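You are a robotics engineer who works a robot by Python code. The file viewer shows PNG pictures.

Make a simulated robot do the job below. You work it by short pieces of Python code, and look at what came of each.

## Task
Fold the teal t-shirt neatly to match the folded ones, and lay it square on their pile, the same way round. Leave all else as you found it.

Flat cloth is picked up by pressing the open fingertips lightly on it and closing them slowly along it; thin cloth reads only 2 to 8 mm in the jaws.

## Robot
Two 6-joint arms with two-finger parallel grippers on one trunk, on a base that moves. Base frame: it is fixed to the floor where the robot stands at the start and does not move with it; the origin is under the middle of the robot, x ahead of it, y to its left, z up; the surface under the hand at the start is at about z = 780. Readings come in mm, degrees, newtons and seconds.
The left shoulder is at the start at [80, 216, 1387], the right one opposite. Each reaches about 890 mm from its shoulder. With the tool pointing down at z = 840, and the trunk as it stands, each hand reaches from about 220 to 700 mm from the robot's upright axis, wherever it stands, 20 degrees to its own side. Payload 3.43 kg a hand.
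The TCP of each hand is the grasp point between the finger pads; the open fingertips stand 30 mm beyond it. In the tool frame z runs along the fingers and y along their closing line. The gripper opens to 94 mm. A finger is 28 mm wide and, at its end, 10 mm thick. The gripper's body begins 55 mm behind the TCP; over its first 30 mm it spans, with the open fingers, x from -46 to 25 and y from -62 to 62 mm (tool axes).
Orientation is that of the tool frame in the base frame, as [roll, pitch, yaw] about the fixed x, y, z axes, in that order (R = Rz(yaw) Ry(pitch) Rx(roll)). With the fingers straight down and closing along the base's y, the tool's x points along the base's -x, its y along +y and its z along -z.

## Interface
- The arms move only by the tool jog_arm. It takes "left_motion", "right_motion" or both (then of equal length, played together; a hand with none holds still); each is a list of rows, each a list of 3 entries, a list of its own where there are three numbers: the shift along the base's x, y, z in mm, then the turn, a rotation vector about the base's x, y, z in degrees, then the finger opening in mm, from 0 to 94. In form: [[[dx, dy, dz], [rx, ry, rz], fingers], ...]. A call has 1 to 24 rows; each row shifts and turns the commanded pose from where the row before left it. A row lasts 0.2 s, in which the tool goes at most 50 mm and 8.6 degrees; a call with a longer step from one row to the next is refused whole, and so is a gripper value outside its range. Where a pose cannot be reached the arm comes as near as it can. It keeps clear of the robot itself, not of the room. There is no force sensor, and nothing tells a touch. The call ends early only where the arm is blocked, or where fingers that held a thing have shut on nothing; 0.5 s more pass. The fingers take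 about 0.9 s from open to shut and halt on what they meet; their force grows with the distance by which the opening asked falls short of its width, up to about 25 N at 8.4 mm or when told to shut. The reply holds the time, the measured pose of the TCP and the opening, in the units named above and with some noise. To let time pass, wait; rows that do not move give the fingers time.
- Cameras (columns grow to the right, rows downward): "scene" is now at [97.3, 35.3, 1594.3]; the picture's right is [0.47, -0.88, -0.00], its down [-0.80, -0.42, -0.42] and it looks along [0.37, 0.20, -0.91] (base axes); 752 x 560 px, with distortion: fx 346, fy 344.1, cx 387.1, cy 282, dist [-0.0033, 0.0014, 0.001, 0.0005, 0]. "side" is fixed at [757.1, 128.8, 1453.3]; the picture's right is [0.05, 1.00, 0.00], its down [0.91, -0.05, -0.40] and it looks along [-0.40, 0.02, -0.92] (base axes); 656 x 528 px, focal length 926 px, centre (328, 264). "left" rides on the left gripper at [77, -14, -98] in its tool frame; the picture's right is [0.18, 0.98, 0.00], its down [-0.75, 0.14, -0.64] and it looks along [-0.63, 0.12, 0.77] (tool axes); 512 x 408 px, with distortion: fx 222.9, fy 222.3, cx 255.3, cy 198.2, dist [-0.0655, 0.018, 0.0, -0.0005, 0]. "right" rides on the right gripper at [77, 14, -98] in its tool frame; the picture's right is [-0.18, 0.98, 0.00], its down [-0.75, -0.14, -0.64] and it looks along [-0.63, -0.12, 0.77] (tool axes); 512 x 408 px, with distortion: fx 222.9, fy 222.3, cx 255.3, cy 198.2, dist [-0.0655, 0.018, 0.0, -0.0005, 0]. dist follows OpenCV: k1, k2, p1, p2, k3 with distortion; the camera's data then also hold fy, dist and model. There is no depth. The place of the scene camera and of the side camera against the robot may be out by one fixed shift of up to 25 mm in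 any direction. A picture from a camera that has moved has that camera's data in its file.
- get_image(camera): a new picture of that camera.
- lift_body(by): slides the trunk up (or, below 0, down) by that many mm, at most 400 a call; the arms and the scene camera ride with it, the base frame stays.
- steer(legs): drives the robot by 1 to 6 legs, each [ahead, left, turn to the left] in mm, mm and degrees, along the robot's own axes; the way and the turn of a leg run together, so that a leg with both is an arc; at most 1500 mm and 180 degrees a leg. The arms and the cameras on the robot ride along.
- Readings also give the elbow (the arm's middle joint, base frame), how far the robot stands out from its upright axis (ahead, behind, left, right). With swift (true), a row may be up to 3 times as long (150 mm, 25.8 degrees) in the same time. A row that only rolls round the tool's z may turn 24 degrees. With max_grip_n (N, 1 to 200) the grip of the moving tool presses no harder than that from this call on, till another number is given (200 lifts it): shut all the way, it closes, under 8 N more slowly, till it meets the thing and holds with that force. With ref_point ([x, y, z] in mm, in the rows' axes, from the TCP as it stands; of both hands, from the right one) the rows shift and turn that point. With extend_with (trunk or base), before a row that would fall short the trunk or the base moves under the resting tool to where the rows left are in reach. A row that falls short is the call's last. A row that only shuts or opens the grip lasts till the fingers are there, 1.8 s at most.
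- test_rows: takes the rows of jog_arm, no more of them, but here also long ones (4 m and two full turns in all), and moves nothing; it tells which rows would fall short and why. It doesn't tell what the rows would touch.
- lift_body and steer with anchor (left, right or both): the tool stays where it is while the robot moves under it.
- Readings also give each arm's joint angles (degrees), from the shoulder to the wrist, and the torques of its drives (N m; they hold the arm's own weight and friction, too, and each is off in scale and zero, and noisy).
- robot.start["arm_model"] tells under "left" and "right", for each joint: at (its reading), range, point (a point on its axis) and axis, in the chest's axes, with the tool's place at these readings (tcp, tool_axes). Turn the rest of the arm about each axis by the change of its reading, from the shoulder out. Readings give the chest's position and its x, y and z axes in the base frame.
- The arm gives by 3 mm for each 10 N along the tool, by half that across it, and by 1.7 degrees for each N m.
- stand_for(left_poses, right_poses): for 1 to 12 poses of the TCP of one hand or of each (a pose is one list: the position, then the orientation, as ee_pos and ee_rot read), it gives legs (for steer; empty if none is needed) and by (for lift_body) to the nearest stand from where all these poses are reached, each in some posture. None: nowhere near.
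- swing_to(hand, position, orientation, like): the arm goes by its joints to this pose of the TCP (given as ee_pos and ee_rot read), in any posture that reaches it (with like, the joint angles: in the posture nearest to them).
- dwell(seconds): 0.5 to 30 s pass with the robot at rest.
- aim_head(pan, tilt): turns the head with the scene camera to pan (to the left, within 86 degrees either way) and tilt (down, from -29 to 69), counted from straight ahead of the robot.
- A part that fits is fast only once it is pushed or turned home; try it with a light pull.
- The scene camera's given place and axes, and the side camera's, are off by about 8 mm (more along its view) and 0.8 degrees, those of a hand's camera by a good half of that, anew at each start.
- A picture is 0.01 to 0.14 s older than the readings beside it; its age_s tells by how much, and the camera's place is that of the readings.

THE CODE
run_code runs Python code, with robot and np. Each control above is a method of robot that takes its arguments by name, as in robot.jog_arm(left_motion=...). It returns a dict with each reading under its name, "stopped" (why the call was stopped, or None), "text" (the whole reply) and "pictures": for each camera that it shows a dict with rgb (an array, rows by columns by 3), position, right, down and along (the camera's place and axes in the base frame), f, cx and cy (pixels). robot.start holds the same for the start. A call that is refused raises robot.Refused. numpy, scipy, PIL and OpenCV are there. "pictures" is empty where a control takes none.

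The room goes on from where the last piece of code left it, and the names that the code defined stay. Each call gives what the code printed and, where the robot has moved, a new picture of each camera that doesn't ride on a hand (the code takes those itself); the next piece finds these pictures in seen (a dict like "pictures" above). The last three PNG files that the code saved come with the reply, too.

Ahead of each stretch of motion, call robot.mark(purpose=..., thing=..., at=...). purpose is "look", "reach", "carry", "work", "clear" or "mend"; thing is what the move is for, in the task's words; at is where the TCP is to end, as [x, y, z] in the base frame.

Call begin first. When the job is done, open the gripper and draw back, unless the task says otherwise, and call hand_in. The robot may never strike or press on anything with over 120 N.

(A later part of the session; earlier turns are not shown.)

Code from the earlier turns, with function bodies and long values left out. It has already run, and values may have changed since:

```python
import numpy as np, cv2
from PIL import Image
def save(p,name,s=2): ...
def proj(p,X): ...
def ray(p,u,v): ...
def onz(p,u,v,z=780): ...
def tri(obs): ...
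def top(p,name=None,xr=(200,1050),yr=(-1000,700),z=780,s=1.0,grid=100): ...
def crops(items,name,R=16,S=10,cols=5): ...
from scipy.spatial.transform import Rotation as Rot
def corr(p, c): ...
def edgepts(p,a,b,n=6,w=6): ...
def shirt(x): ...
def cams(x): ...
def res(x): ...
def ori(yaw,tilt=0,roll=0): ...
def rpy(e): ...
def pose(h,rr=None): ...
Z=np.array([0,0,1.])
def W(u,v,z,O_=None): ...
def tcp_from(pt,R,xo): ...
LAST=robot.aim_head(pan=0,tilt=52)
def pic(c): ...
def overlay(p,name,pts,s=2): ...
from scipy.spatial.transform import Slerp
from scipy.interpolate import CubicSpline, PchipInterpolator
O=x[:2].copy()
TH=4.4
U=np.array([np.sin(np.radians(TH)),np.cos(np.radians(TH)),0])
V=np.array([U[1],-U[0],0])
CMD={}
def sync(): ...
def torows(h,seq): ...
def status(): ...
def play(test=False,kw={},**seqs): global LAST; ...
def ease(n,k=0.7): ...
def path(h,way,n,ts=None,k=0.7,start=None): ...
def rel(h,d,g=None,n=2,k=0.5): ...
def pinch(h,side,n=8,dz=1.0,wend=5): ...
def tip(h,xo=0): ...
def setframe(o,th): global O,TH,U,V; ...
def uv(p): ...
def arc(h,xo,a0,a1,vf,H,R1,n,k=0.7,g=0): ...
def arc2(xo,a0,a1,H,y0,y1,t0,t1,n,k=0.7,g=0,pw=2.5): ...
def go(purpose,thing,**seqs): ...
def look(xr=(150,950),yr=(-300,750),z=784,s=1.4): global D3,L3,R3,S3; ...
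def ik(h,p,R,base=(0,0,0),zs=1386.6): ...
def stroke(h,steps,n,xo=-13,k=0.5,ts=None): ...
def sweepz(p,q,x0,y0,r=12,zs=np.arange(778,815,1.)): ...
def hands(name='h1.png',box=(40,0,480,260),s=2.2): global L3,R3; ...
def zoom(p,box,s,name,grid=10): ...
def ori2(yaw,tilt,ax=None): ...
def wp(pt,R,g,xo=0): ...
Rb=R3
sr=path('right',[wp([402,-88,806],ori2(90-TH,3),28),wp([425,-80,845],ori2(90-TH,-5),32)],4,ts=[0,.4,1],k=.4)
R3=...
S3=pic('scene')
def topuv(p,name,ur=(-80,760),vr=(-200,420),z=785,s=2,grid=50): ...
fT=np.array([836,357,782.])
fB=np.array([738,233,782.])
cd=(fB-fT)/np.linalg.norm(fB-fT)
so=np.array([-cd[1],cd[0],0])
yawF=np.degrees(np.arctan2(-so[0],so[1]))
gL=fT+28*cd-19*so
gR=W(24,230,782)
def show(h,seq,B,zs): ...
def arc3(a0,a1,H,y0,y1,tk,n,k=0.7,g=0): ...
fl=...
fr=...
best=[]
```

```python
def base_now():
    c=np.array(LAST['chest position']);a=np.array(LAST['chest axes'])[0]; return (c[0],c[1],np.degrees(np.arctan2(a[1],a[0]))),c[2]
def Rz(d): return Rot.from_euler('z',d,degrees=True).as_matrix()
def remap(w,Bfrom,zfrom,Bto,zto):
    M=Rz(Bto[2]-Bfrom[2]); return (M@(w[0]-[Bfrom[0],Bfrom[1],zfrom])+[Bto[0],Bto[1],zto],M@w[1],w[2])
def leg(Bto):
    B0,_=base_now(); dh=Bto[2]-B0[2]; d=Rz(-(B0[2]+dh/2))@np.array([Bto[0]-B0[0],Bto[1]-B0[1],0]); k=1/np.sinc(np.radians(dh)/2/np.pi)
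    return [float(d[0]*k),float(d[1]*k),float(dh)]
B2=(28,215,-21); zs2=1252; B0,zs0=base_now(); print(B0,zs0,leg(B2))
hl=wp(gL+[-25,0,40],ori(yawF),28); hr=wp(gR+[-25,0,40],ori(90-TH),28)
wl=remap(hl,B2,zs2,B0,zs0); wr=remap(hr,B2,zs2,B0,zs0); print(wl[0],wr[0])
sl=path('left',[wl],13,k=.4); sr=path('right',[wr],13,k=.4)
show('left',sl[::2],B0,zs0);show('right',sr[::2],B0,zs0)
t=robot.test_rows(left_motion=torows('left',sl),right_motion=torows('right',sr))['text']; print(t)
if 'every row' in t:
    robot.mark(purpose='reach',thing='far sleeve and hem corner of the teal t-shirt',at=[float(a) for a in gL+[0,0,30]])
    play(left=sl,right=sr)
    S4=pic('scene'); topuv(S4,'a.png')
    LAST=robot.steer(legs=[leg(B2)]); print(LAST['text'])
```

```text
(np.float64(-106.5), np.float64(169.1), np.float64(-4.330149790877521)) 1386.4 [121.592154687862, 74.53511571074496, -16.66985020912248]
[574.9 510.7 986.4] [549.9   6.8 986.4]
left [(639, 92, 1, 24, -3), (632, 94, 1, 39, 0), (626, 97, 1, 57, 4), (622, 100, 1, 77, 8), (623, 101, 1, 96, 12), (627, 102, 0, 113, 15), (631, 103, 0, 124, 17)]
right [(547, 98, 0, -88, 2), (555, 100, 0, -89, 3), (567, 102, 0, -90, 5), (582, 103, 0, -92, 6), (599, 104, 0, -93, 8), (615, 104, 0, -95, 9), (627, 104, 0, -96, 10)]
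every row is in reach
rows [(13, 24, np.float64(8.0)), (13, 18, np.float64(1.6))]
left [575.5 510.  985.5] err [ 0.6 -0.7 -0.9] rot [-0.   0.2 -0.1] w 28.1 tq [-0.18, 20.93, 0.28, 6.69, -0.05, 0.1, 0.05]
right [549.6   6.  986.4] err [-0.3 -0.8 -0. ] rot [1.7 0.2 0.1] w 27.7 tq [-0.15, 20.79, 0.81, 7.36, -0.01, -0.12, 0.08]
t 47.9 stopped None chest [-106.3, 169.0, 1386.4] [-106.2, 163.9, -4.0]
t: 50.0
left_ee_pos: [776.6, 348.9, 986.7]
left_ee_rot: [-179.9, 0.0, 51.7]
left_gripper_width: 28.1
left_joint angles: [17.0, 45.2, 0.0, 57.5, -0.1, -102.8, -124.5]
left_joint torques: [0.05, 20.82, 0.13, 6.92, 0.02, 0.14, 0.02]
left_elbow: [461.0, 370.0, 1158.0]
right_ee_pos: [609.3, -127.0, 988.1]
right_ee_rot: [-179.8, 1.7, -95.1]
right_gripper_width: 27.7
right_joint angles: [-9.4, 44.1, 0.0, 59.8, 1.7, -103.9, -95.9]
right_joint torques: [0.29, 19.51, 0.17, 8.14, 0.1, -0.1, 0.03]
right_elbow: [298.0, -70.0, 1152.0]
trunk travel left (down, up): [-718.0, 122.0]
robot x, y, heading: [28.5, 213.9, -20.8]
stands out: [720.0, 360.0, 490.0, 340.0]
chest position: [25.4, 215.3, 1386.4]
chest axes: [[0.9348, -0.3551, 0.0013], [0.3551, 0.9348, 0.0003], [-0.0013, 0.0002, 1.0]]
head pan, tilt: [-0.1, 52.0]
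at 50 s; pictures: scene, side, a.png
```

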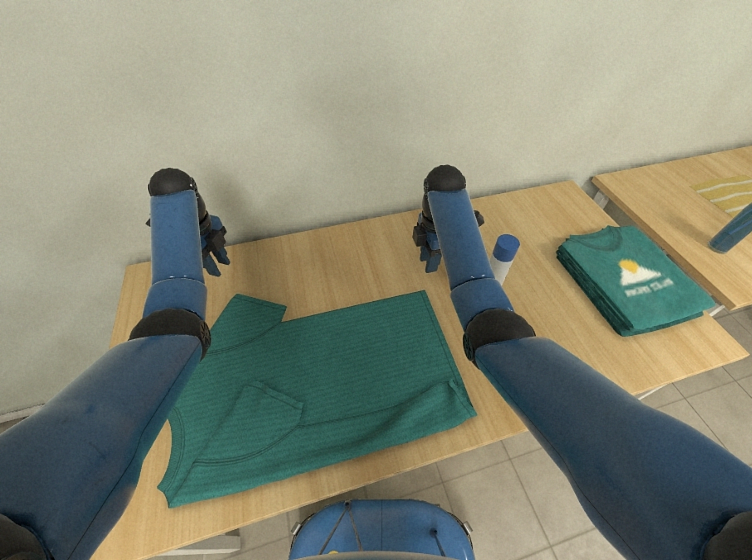

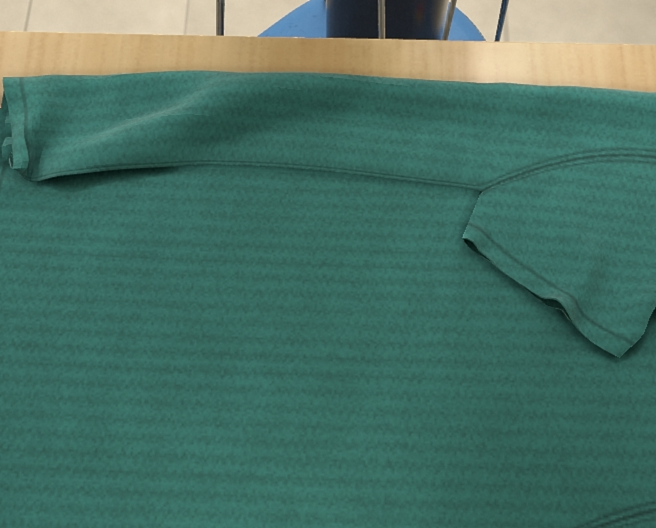

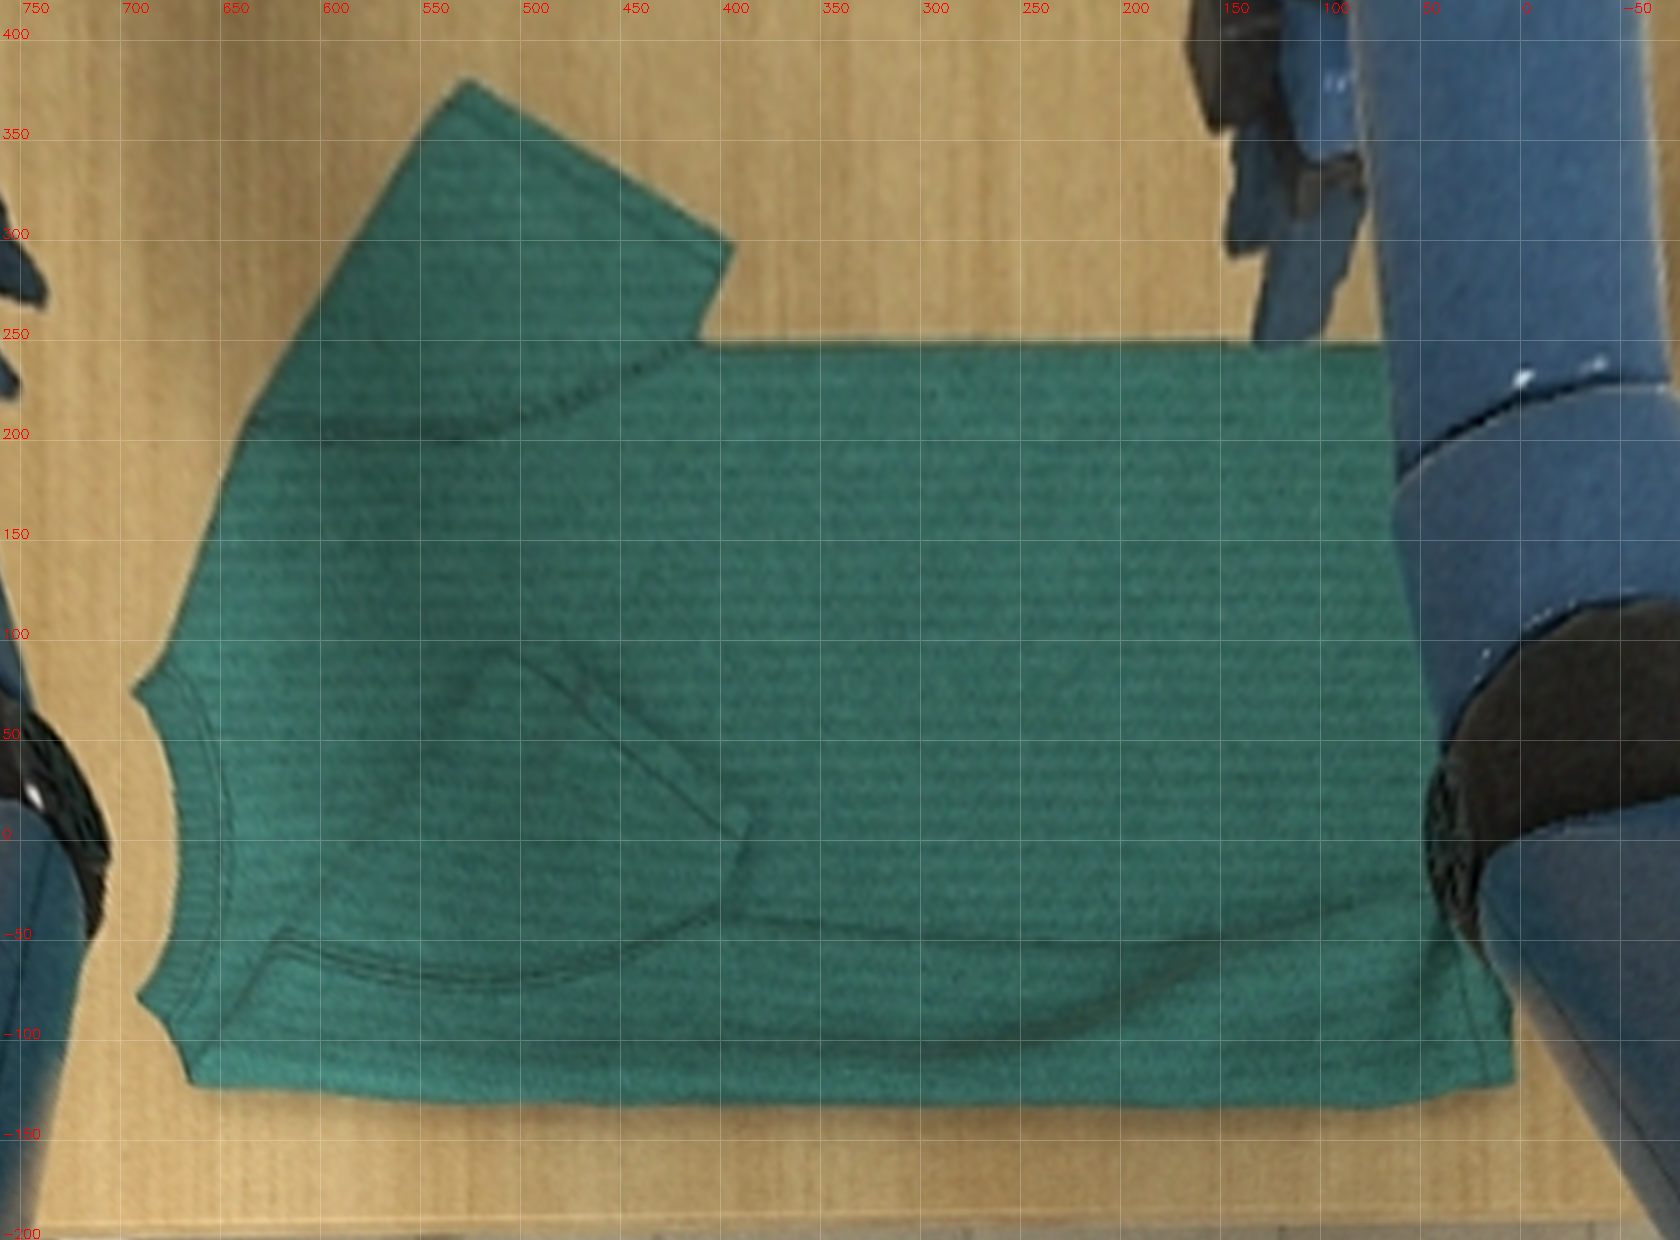

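```python
S5=pic('scene'); L5=pic('left'); R5=pic('right')
LAST=robot.lift_body(by=-134); sync(); status()
L3=pic('left');R3=pic('right');S3=pic('scene')
overlay(L3,'a.png',[fT,fB,gL],3); overlay(R3,'b.png',[W(0,248,782),gR],3)
top(S5,'c.png',xr=(200,750),yr=(-980,-450),z=835,s=2,grid=50)
```

```text
left [778.6 349.4 851.9] err [0. 0. 0.] rot [0. 0. 0.] w 28.1 tq [0.13, 21.19, 0.07, 6.3, -0.01, 0.16, 0.03]
right [ 610.5 -127.3  853.8] err [0. 0. 0.] rot [0. 0. 0.] w 27.7 tq [0.58, 19.05, 0.65, 7.75, 0.15, -0.04, 0.06]
t 52.2 stopped None chest [27.4, 215.1, 1252.1] [28.7, 213.9, -20.8]
at 52 s; pictures: scene, side, a.png, b.png, c.png
```

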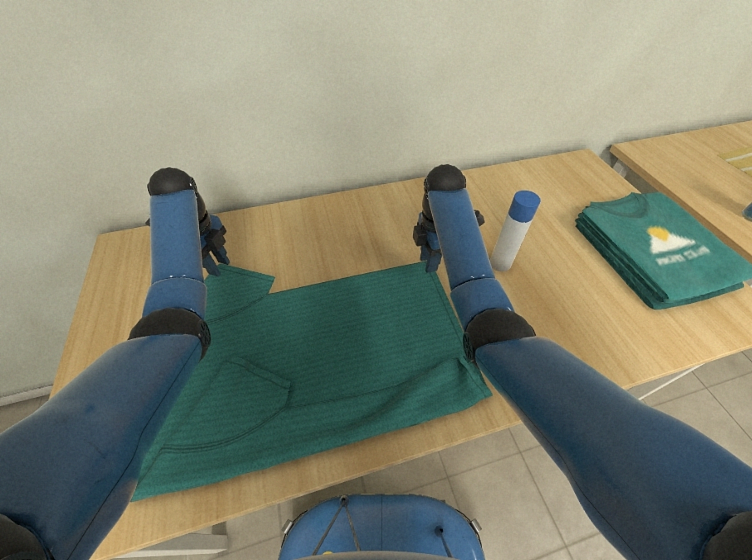

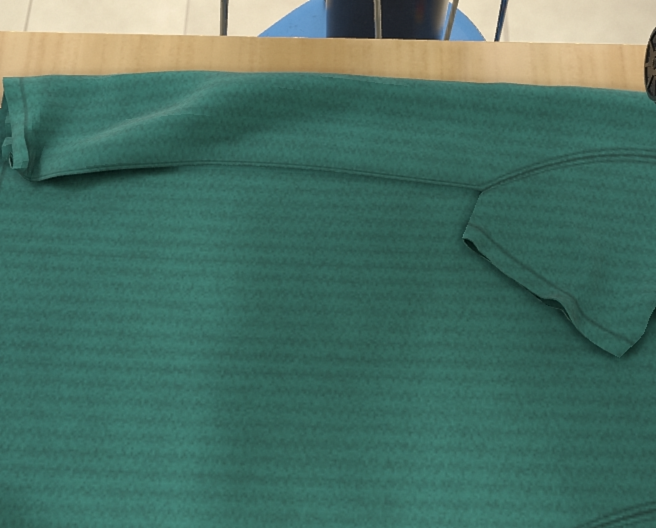

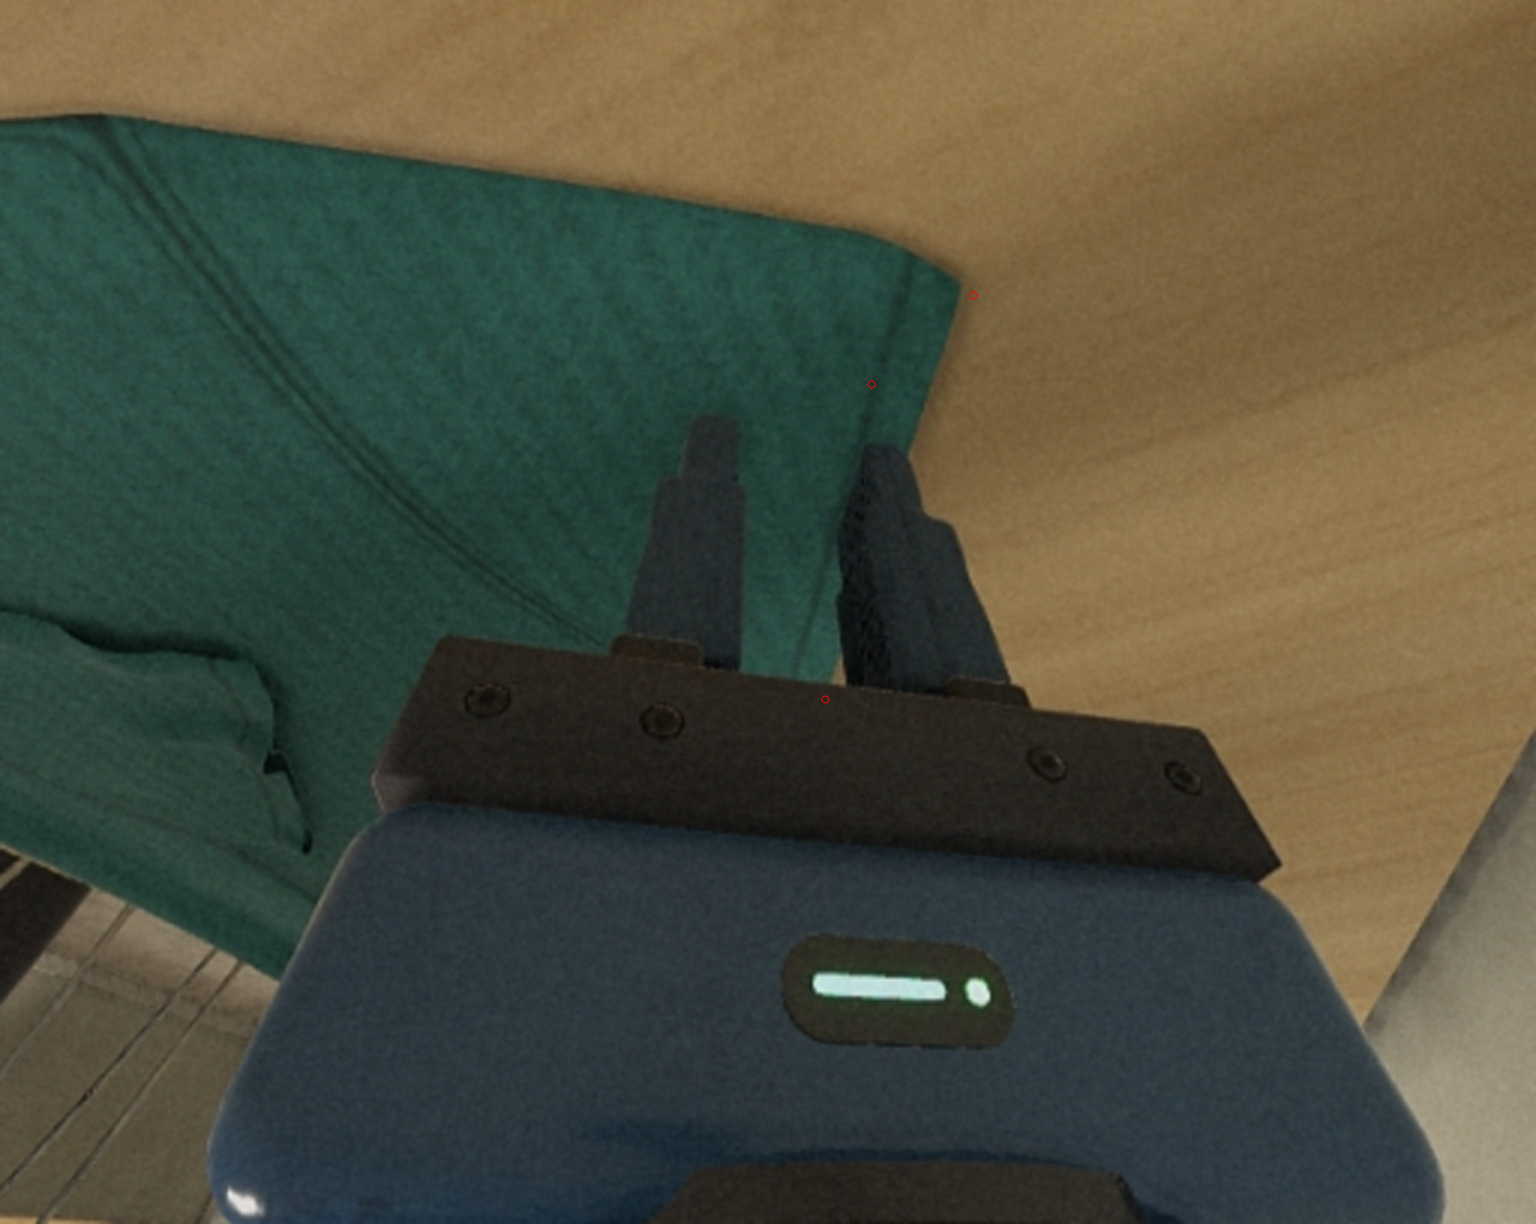

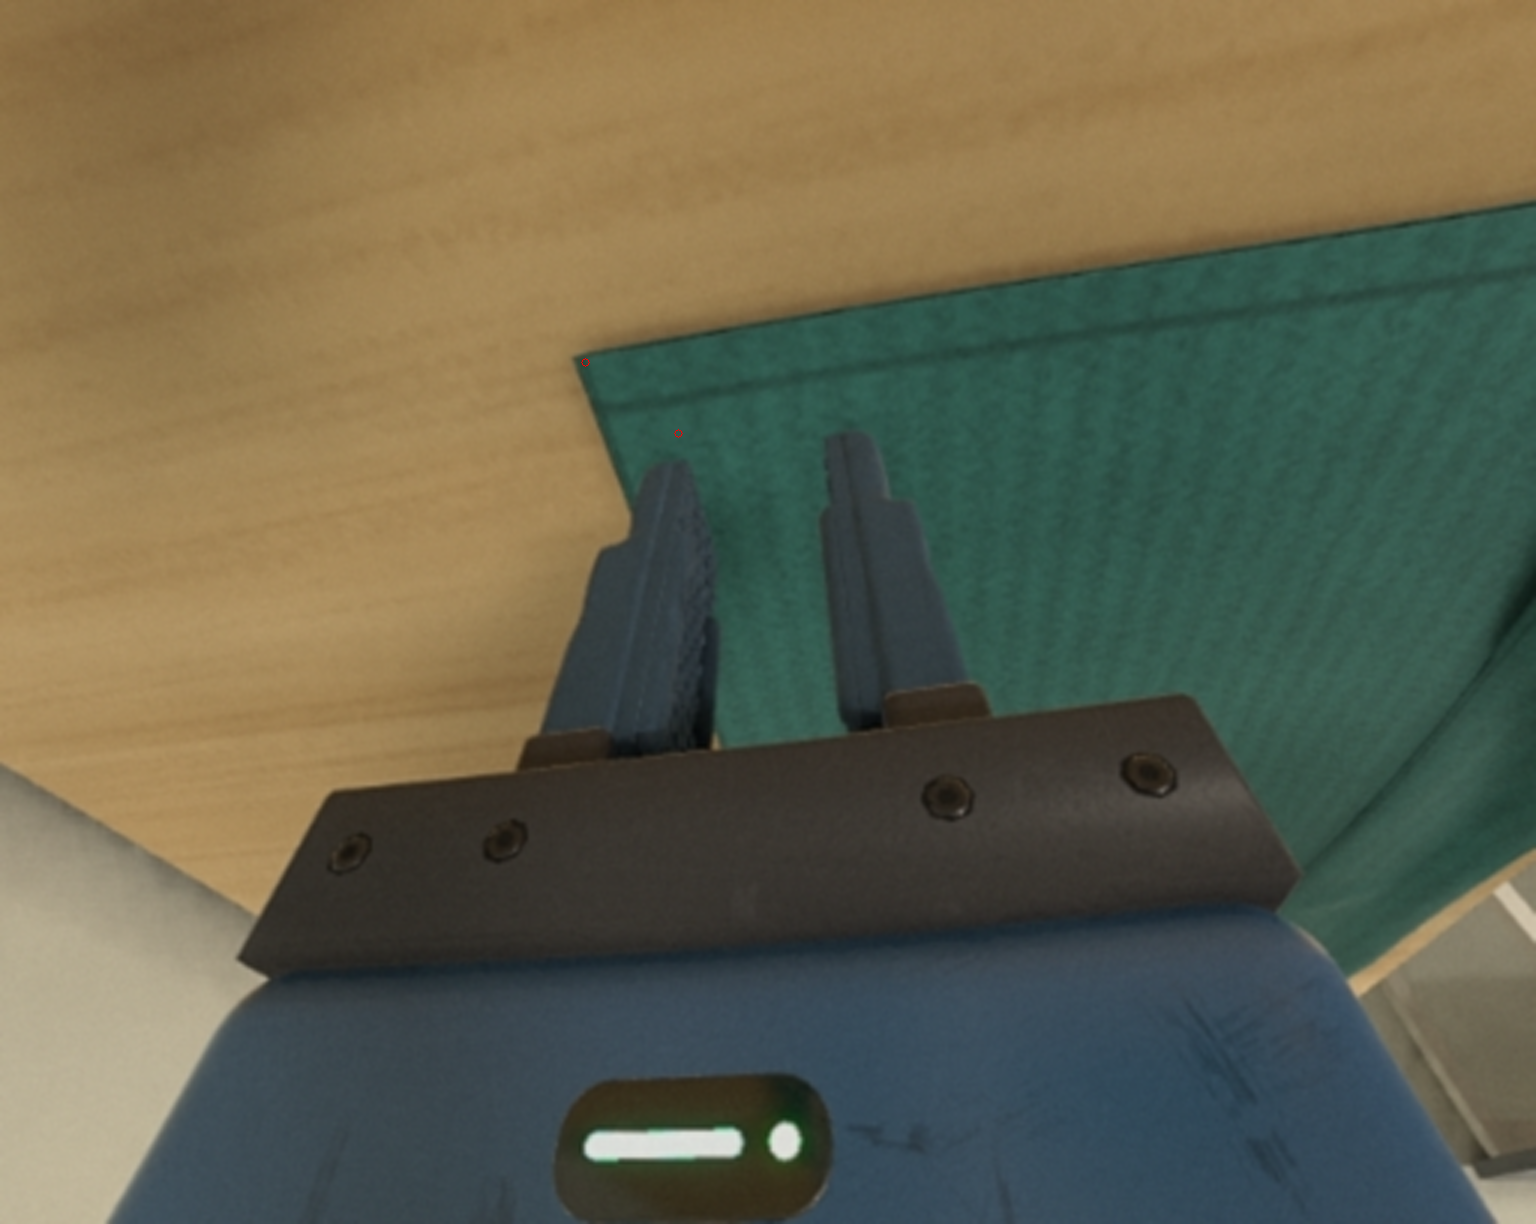

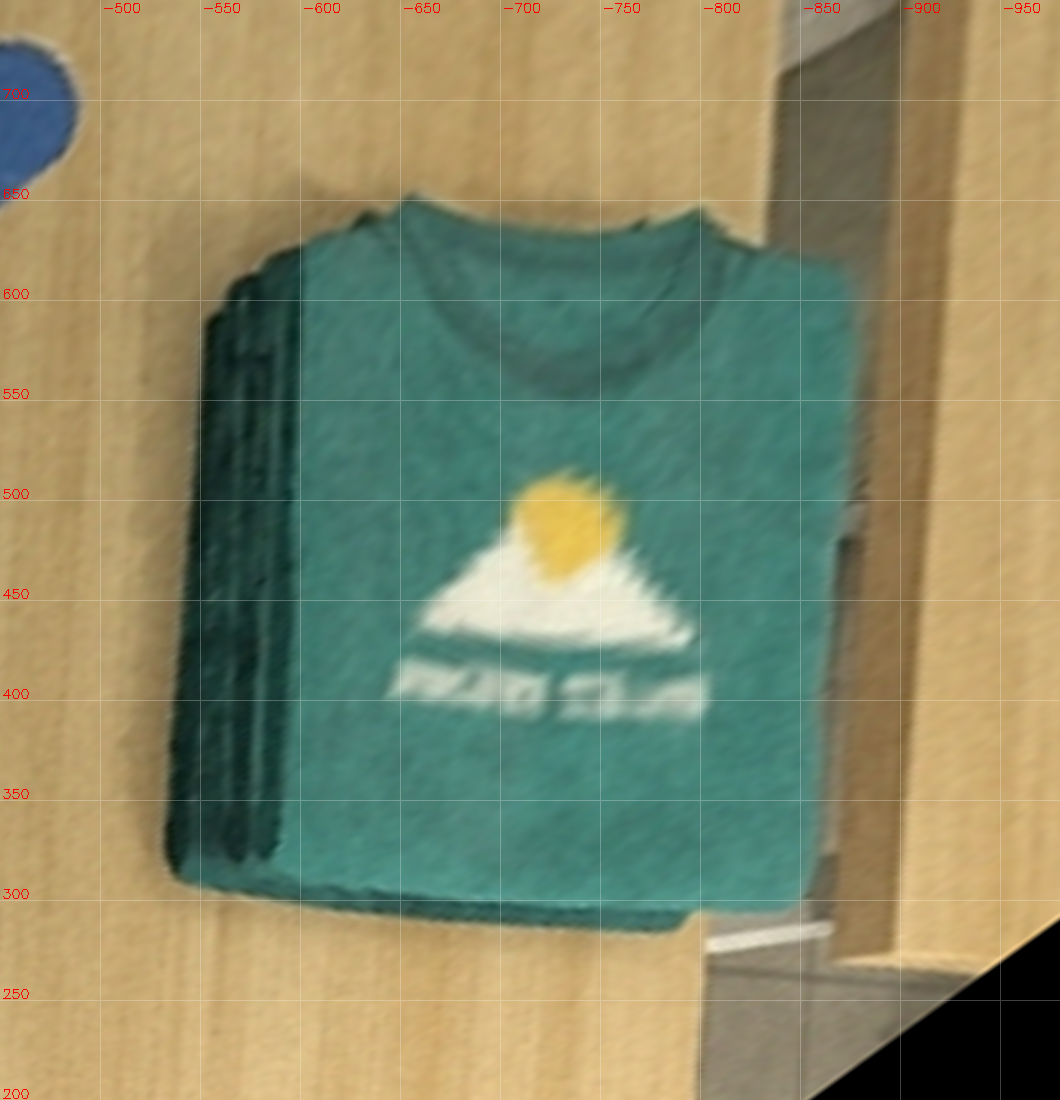

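```python
cT=onz(L3,320,95,782); c2=onz(L3,303,150.5,782); c3=onz(L3,277,222,782); hC=onz(R3,190.6,118.7,782); h2=onz(R3,210,168,782)
print(cT,c2,c3,hC,h2,uv(hC),uv(h2))
cd=(c3-cT)/np.linalg.norm(c3-cT); so=np.array([-cd[1],cd[0],0]); yawF=np.degrees(np.arctan2(-so[0],so[1])); print(yawF)
gL=cT+27*cd-20*so; gL[2]=780.7; gR=hC+23*U-20*V; gR[2]=780.7
RL=ori(yawF);RR=ori(90-TH)
sl=path('left',[wp(gL+[-1,0,12],RL,28),wp(gL,RL,28)],5,ts=[0,.62,1],k=.8); sr=path('right',[wp(gR+[-1,0,12],RR,28),wp(gR,RR,28)],5,ts=[0,.62,1],k=.8)
if go('reach','far sleeve and hem corner of the teal t-shirt',left=sl,right=sr): hands(box=(140,60,400,240),s=3.5)
```

```text
[834.  360.6 782. ] [806.1 321.9 782. ] [748.1 248.8 782. ] [ 653.4 -156.4  782. ] [ 657.2 -110.3  782. ] [ -1.9 250.7 782. ] [ 44.4 250.1 782. ]
-127.55193801570505
rows [(5, 16, np.float64(0.3)), (5, 17, np.float64(0.7))]
left [801.2 351.  812.6] err [-0.5 -0.4  1.9] rot [-0.   0.1 -0.2] w 28.1 tq [0.04, 20.31, 0.11, 5.18, -0.02, 0.3, 0.01]
right [ 636.  -131.4  812.6] err [0.4 0.3 1.9] rot [-0.2  0.3 -0.2] w 27.7 tq [0.16, 18.66, 0.41, 6.22, -0.03, 0.02, 0.08]
t 53.7 stopped None chest [26.6, 215.2, 1252.3] [28.7, 213.9, -20.8]
at 54 s; pictures: scene, side, h1.png
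```

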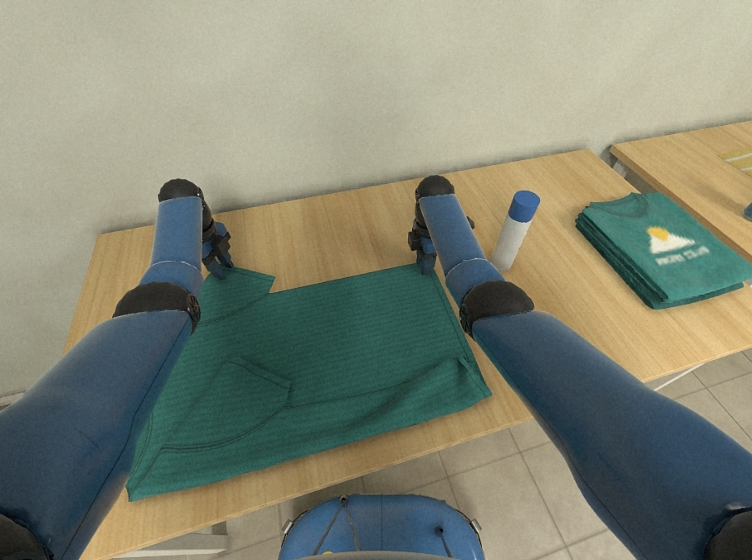

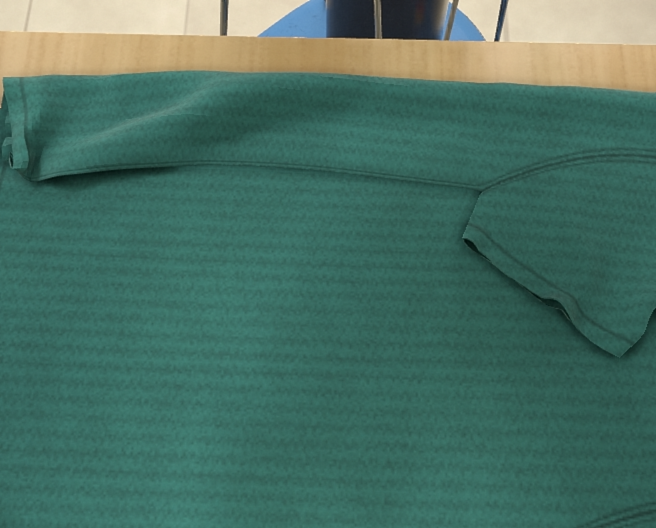

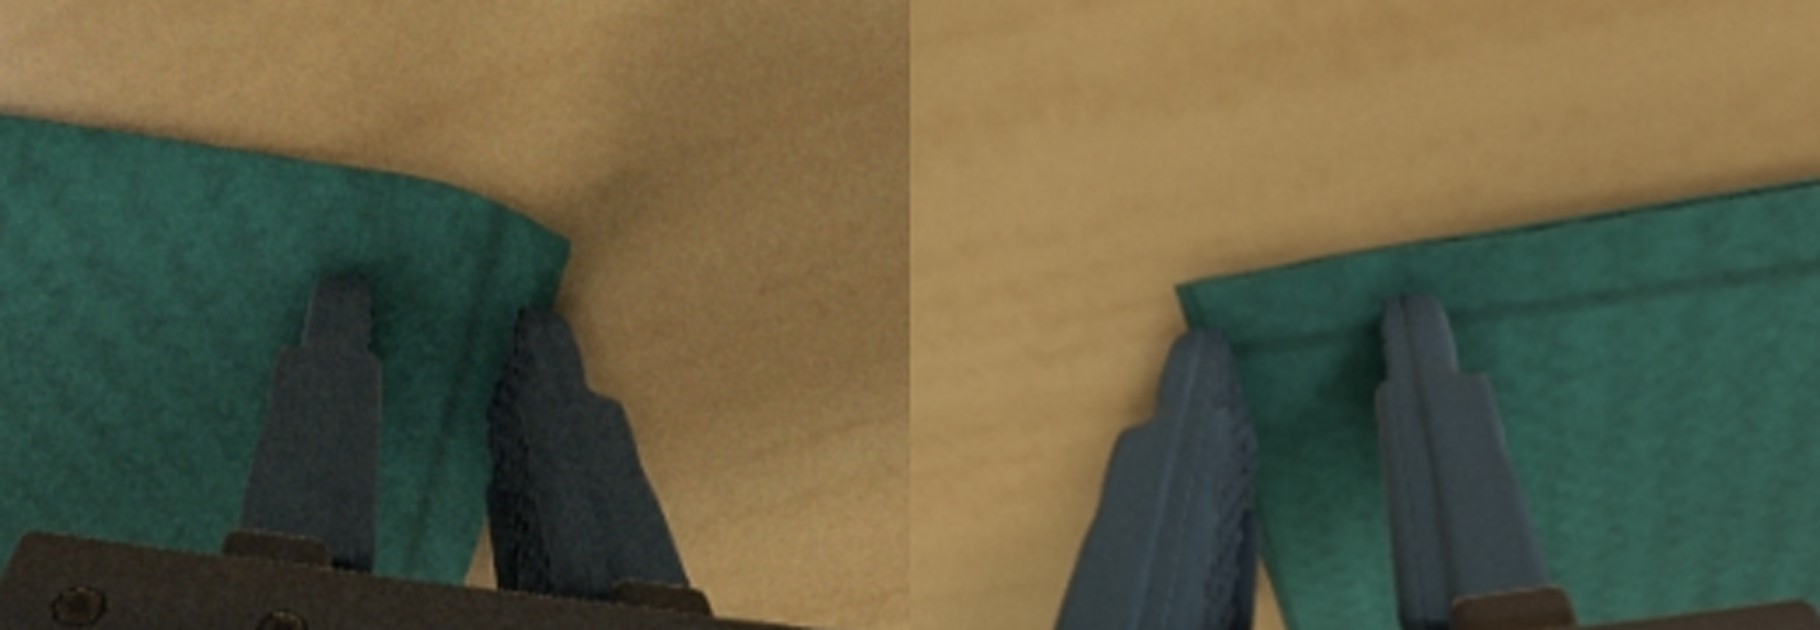

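```python
go('reach','far sleeve and hem corner of the teal t-shirt',left=pinch('left',-1,n=5,dz=0.2),right=pinch('right',1,n=5,dz=0.2))
hands(box=(140,60,400,240),s=3.5)
```

```text
rows [(7, 2, np.float64(0.0)), (7, 2, np.float64(0.0))]
left [793.2 357.9 812.9] err [ 0.6 -0.5  2. ] rot [ 0.  -0.3  0.1] w 3.5 tq [0.27, 18.97, 0.22, 5.61, -0.23, -0.23, 0.03]
right [ 625.1 -130.7  812.9] err [ 0.9 -0.1  2. ] rot [-0.1 -0.2  0.2] w 2.7 tq [0.27, 18.52, 0.08, 4.99, -0.01, -0.32, 0.14]
t 55.8 stopped None chest [27.0, 215.1, 1252.1] [28.7, 213.9, -20.8]
at 56 s; pictures: scene, side, h1.png
```

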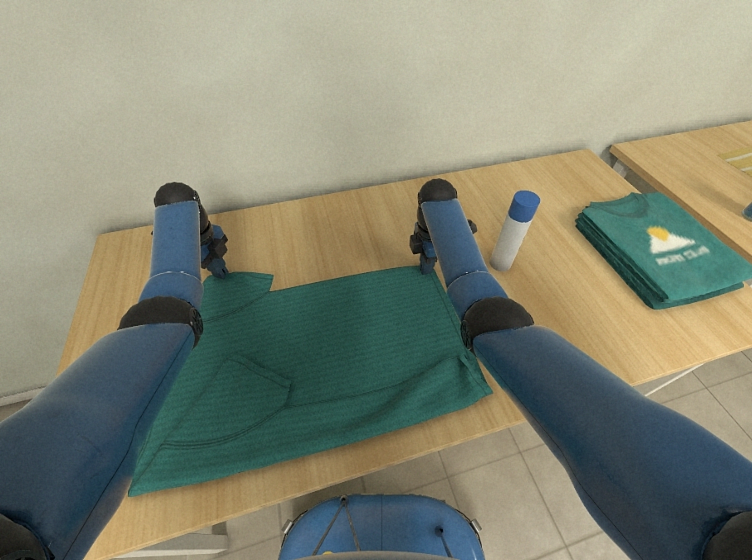

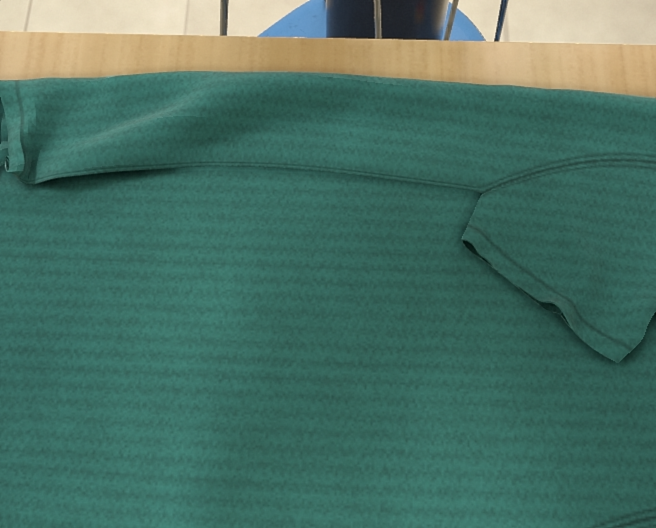

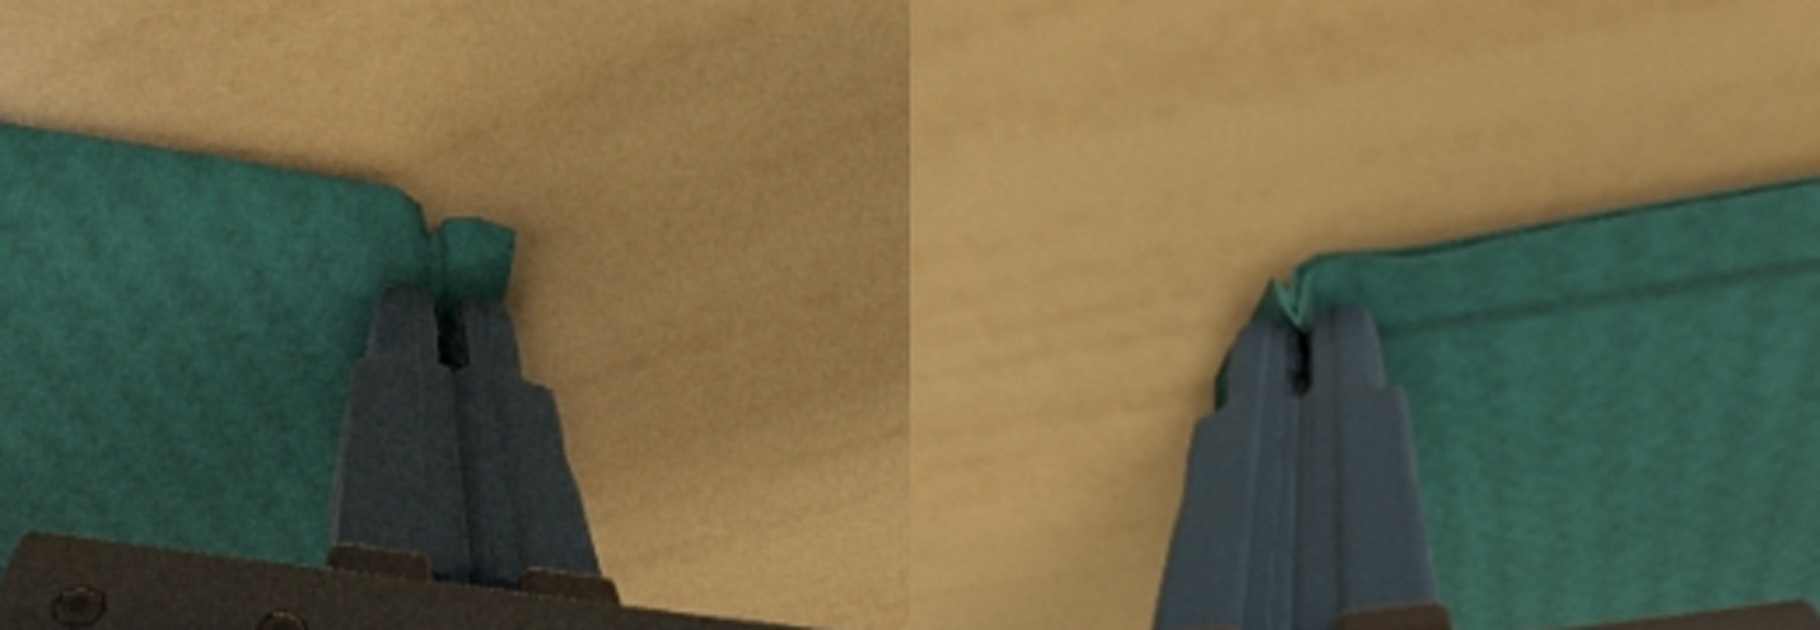

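```python
aL,aR=uv(tip('left')),uv(tip('right')); print(aL,aR)
aL[2]=aR[2]=783
FL=arc3(aL,[aL[0]+4,-40,803],782+160,yawF,-TH-90+(-TH-90-yawF),[0,-18,-38,-34,-32],20,k=.6)
FR=arc3(aR,[aR[0],77,801],782+66,90-TH,90-TH,[0,-10,-25,-36,-42],20,k=.6)
B0,zs0=base_now()
show('left',FL,B0,zs0); show('left',FL[8:],B0,1386); show('right',FR[8:],B0,1386)
n1=9
def slow_end(seq):
    (p0,R0,g),(p1,R1,_)=seq[-2],seq[-1]; m=Slerp([0,1],Rot.from_matrix([R0,R1]))(0.68).as_matrix()
    return seq[:-1]+[(p0+(p1-p0)*0.68,m,g),seq[-1]]
if go('work','far side of the teal t-shirt (fold it in)',left=slow_end(FL[:n1]),right=slow_end(FR[:n1])): hands()
```

```text
[523.8 340.8 780.9] [ 21.1 219.2 780.9]
left [(648, 95, 0, 125, 18), (633, 98, 0, 124, 18), (612, 100, 0, 124, 18), (585, 103, -1, 122, 18), (552, 106, -1, 120, 18), (511, 108, -1, 116, 19), (462, 110, -2, 112, 19), (405, 108, -2, 106, 20), (352, 106, -3, 100, 21), (308, 106, -4, 94, 21), (274, 108, -5, 88, 23), (247, 108, -5, 82, 24), (229, 106, -6, 78, 25), (221, 102, -6, 75, 27), (222, 96, -7, 73, 28), (229, 90, -8, 73, 30), (241, 85, -8, 73, 31), (253, 81, -9, 73, 31), (265, 78, -9, 74, 32), (275, 76, -9, 74, 32)]
left [(418, 81, -3, 101, 21), (382, 78, -4, 96, 21), (355, 78, -4, 90, 23), (337, 77, -5, 85, 24), (328, 74, -6, 81, 25), (329, 71, -7, 78, 27), (336, 66, -8, 77, 28), (349, 62, -9, 77, 30), (363, 59, -10, 77, 31), (377, 56, -10, 78, 31), (390, 54, -11, 78, 32), (400, 52, -11, 78, 32)]
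right [(570, 77, 3, -97, 8), (548, 75, 3, -98, 8), (530, 72, 4, -98, 7), (516, 69, 5, -99, 7), (507, 65, 6, -100, 6), (502, 62, 6, -101, 6), (501, 58, 7, -102, 5), (503, 55, 8, -103, 5), (506, 53, 9, -103, 5), (509, 50, 9, -104, 5), (513, 49, 10, -104, 5), (516, 47, 10, -105, 5)]
rows [(10, 39, np.float64(8.7)), (10, 16, np.float64(4.0))]
Traceback (most recent call last):
  File "code40", line 12, in <module>
    if go('work','far side of the teal t-shirt (fold it in)',left=slow_end(FL[:n1]),right=slow_end(FR[:n1])): hands()
       ~~^^^^^^^^^^^^^^^^^^^^^^^^^^^^^^^^^^^^^^^^^^^^^^^^^^^^^^^^^^^^^^^^^^^^^^^^^^^^^^^^^^^^^^^^^^^^^^^^^^^
  File "code15", line 16, in go
    play(**seqs); return True
    ~~~~^^^^^^^^
  File "code10", line 24, in play
    LAST=robot.jog_arm(**a,**kw)
Refused: row 8 steps farther than a row can; nothing moved
at 56 s; pictures: scene, side
```

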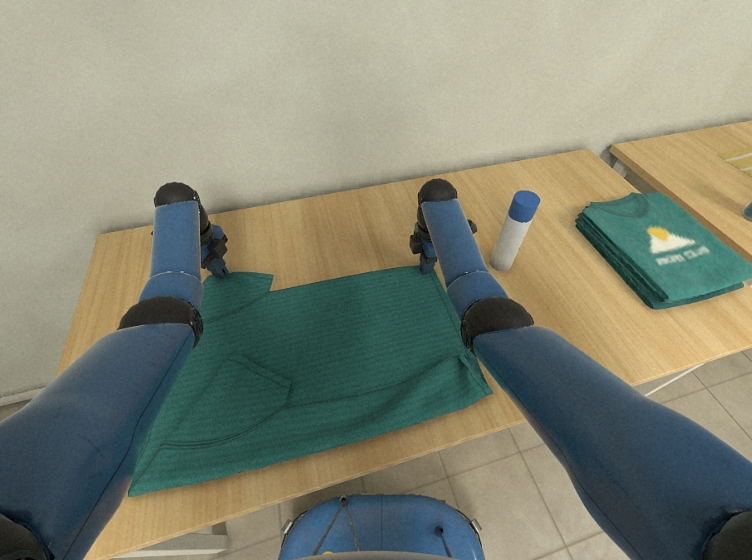

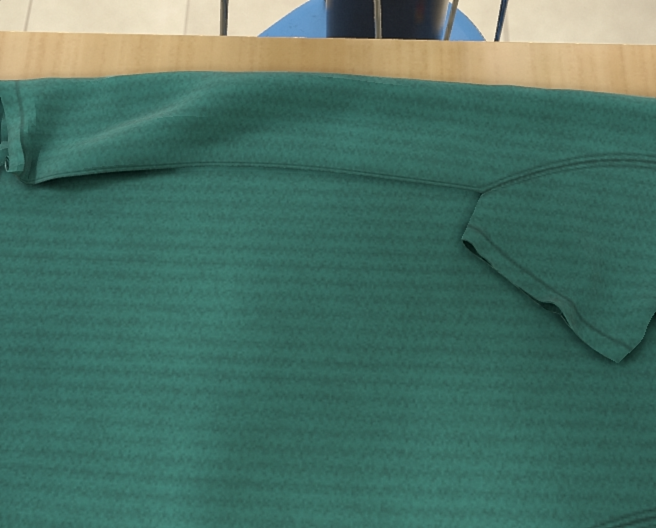

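```python
FL=arc3(aL,[aL[0]+4,-40,803],782+160,yawF,-TH-90+(-TH-90-yawF),[0,-18,-38,-34,-32],22,k=.6)
FR=arc3(aR,[aR[0],77,801],782+66,90-TH,90-TH,[0,-10,-25,-36,-42],22,k=.6)
n1=10
if go('work','far side of the teal t-shirt (fold it in)',left=slow_end(FL[:n1]),right=slow_end(FR[:n1])):
    if LAST['left_gripper_width']>1.5 and LAST['right_gripper_width']>1.5:
        LAST=robot.lift_body(by=134,anchor='both'); status()
    hands()
```

```text
rows [(11, 36, np.float64(8.1)), (11, 15, np.float64(3.7))]
left [620.8 375.5 961.8] err [-0.9 -0.8  0.1] rot [ 0.1 -0.  -0. ] w 3.5 tq [-0.1, 11.14, 0.09, 5.26, 0.04, 0.73, -0.02]
right [ 556.  -124.2  872.8] err [ 0.1 -0.1 -0.4] rot [0.1 0.1 0.2] w 2.3 tq [0.28, 14.98, -0.1, 7.4, -0.02, 0.3, 0.04]
t 58.4 stopped None chest [27.6, 215.0, 1252.1] [28.7, 213.9, -20.8]
left [621.3 375.7 960.3] err [-0.4 -0.6 -1.4] rot [ 0.1 -0.  -0. ] w 3.5 tq [0.13, 8.91, 0.04, 7.34, 0.02, 0.71, 0.05]
right [ 556.7 -123.8  871.7] err [ 0.8  0.3 -1.5] rot [0.1 0.1 0.2] w 2.3 tq [0.11, 13.78, 0.24, 8.17, 0.02, 0.3, 0.06]
t 60.9 stopped None chest [27.6, 215.1, 1385.1] [28.7, 213.9, -20.8]
at 61 s; pictures: scene, side, h1.png
```

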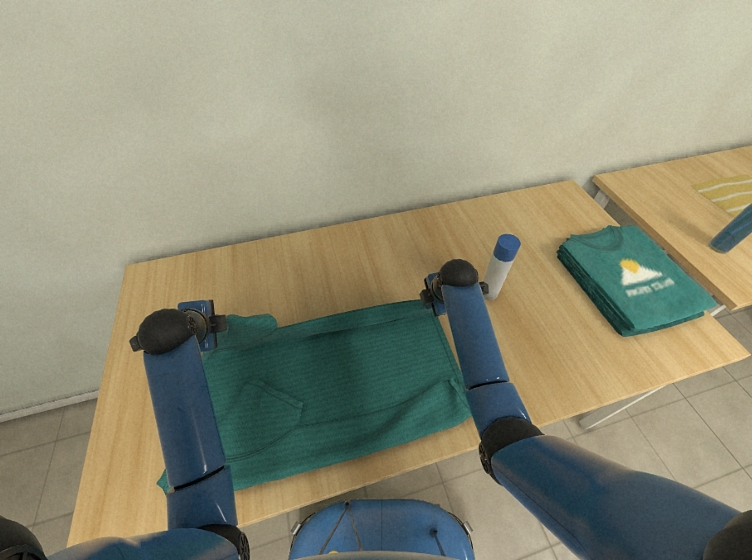

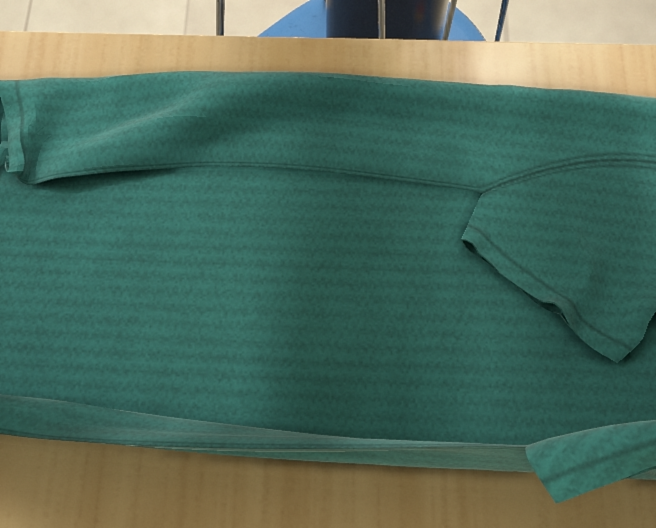

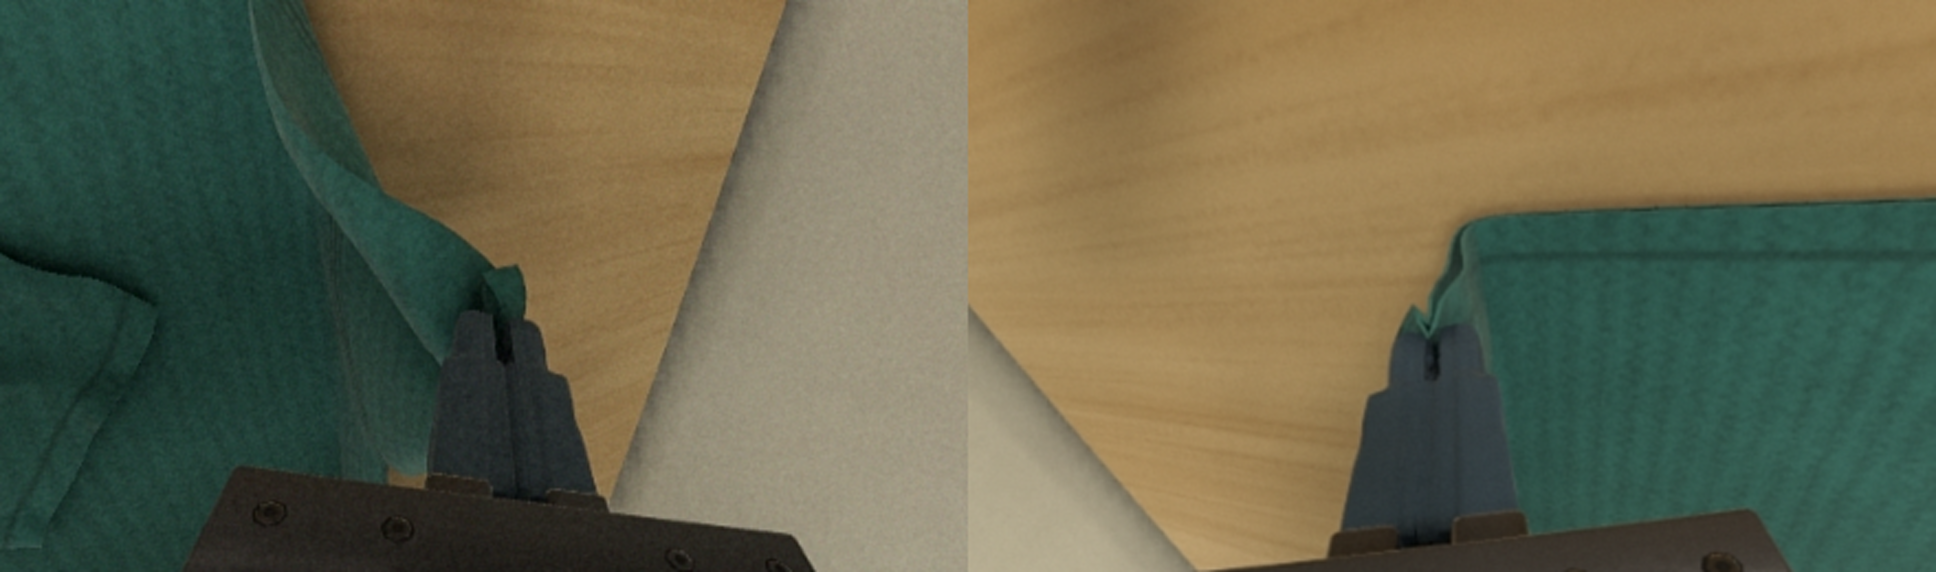

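```python
def slow_start(h,seq):
    (p0,R0,g),(p1,R1,_)=CMD[h],seq[0]; m=Slerp([0,1],Rot.from_matrix([R0,R1]))(0.35).as_matrix()
    return [(p0+(p1-p0)*0.35,m,g)]+seq
if go('work','far side of the teal t-shirt (fold it in)',left=slow_start('left',FL[n1:]),right=slow_start('right',FR[n1:])):
    hands(); S3=pic('scene');D3=pic('side'); topuv(S3,'a.png',vr=(-200,220),z=787); topuv(D3,'b.png',vr=(-200,220),z=787)
```

```text
NOT MOVED left hand would fall short: row 5, 6, 7, 8, 9, 10, 11, 12, 13 (row 5: the arm would meet the robot's body; short by 22.0 mm and 4.0 degrees; no clear posture reaches the last pose from here; it does with the base 100.0 mm ahead and 0.0 to the left; it does with the tool turned by [11.0, 7.0, 7.0] degrees about the base axes; with extend_with the robot looks for a place from which the rows are in reach)
at 61 s; pictures: scene, side
```

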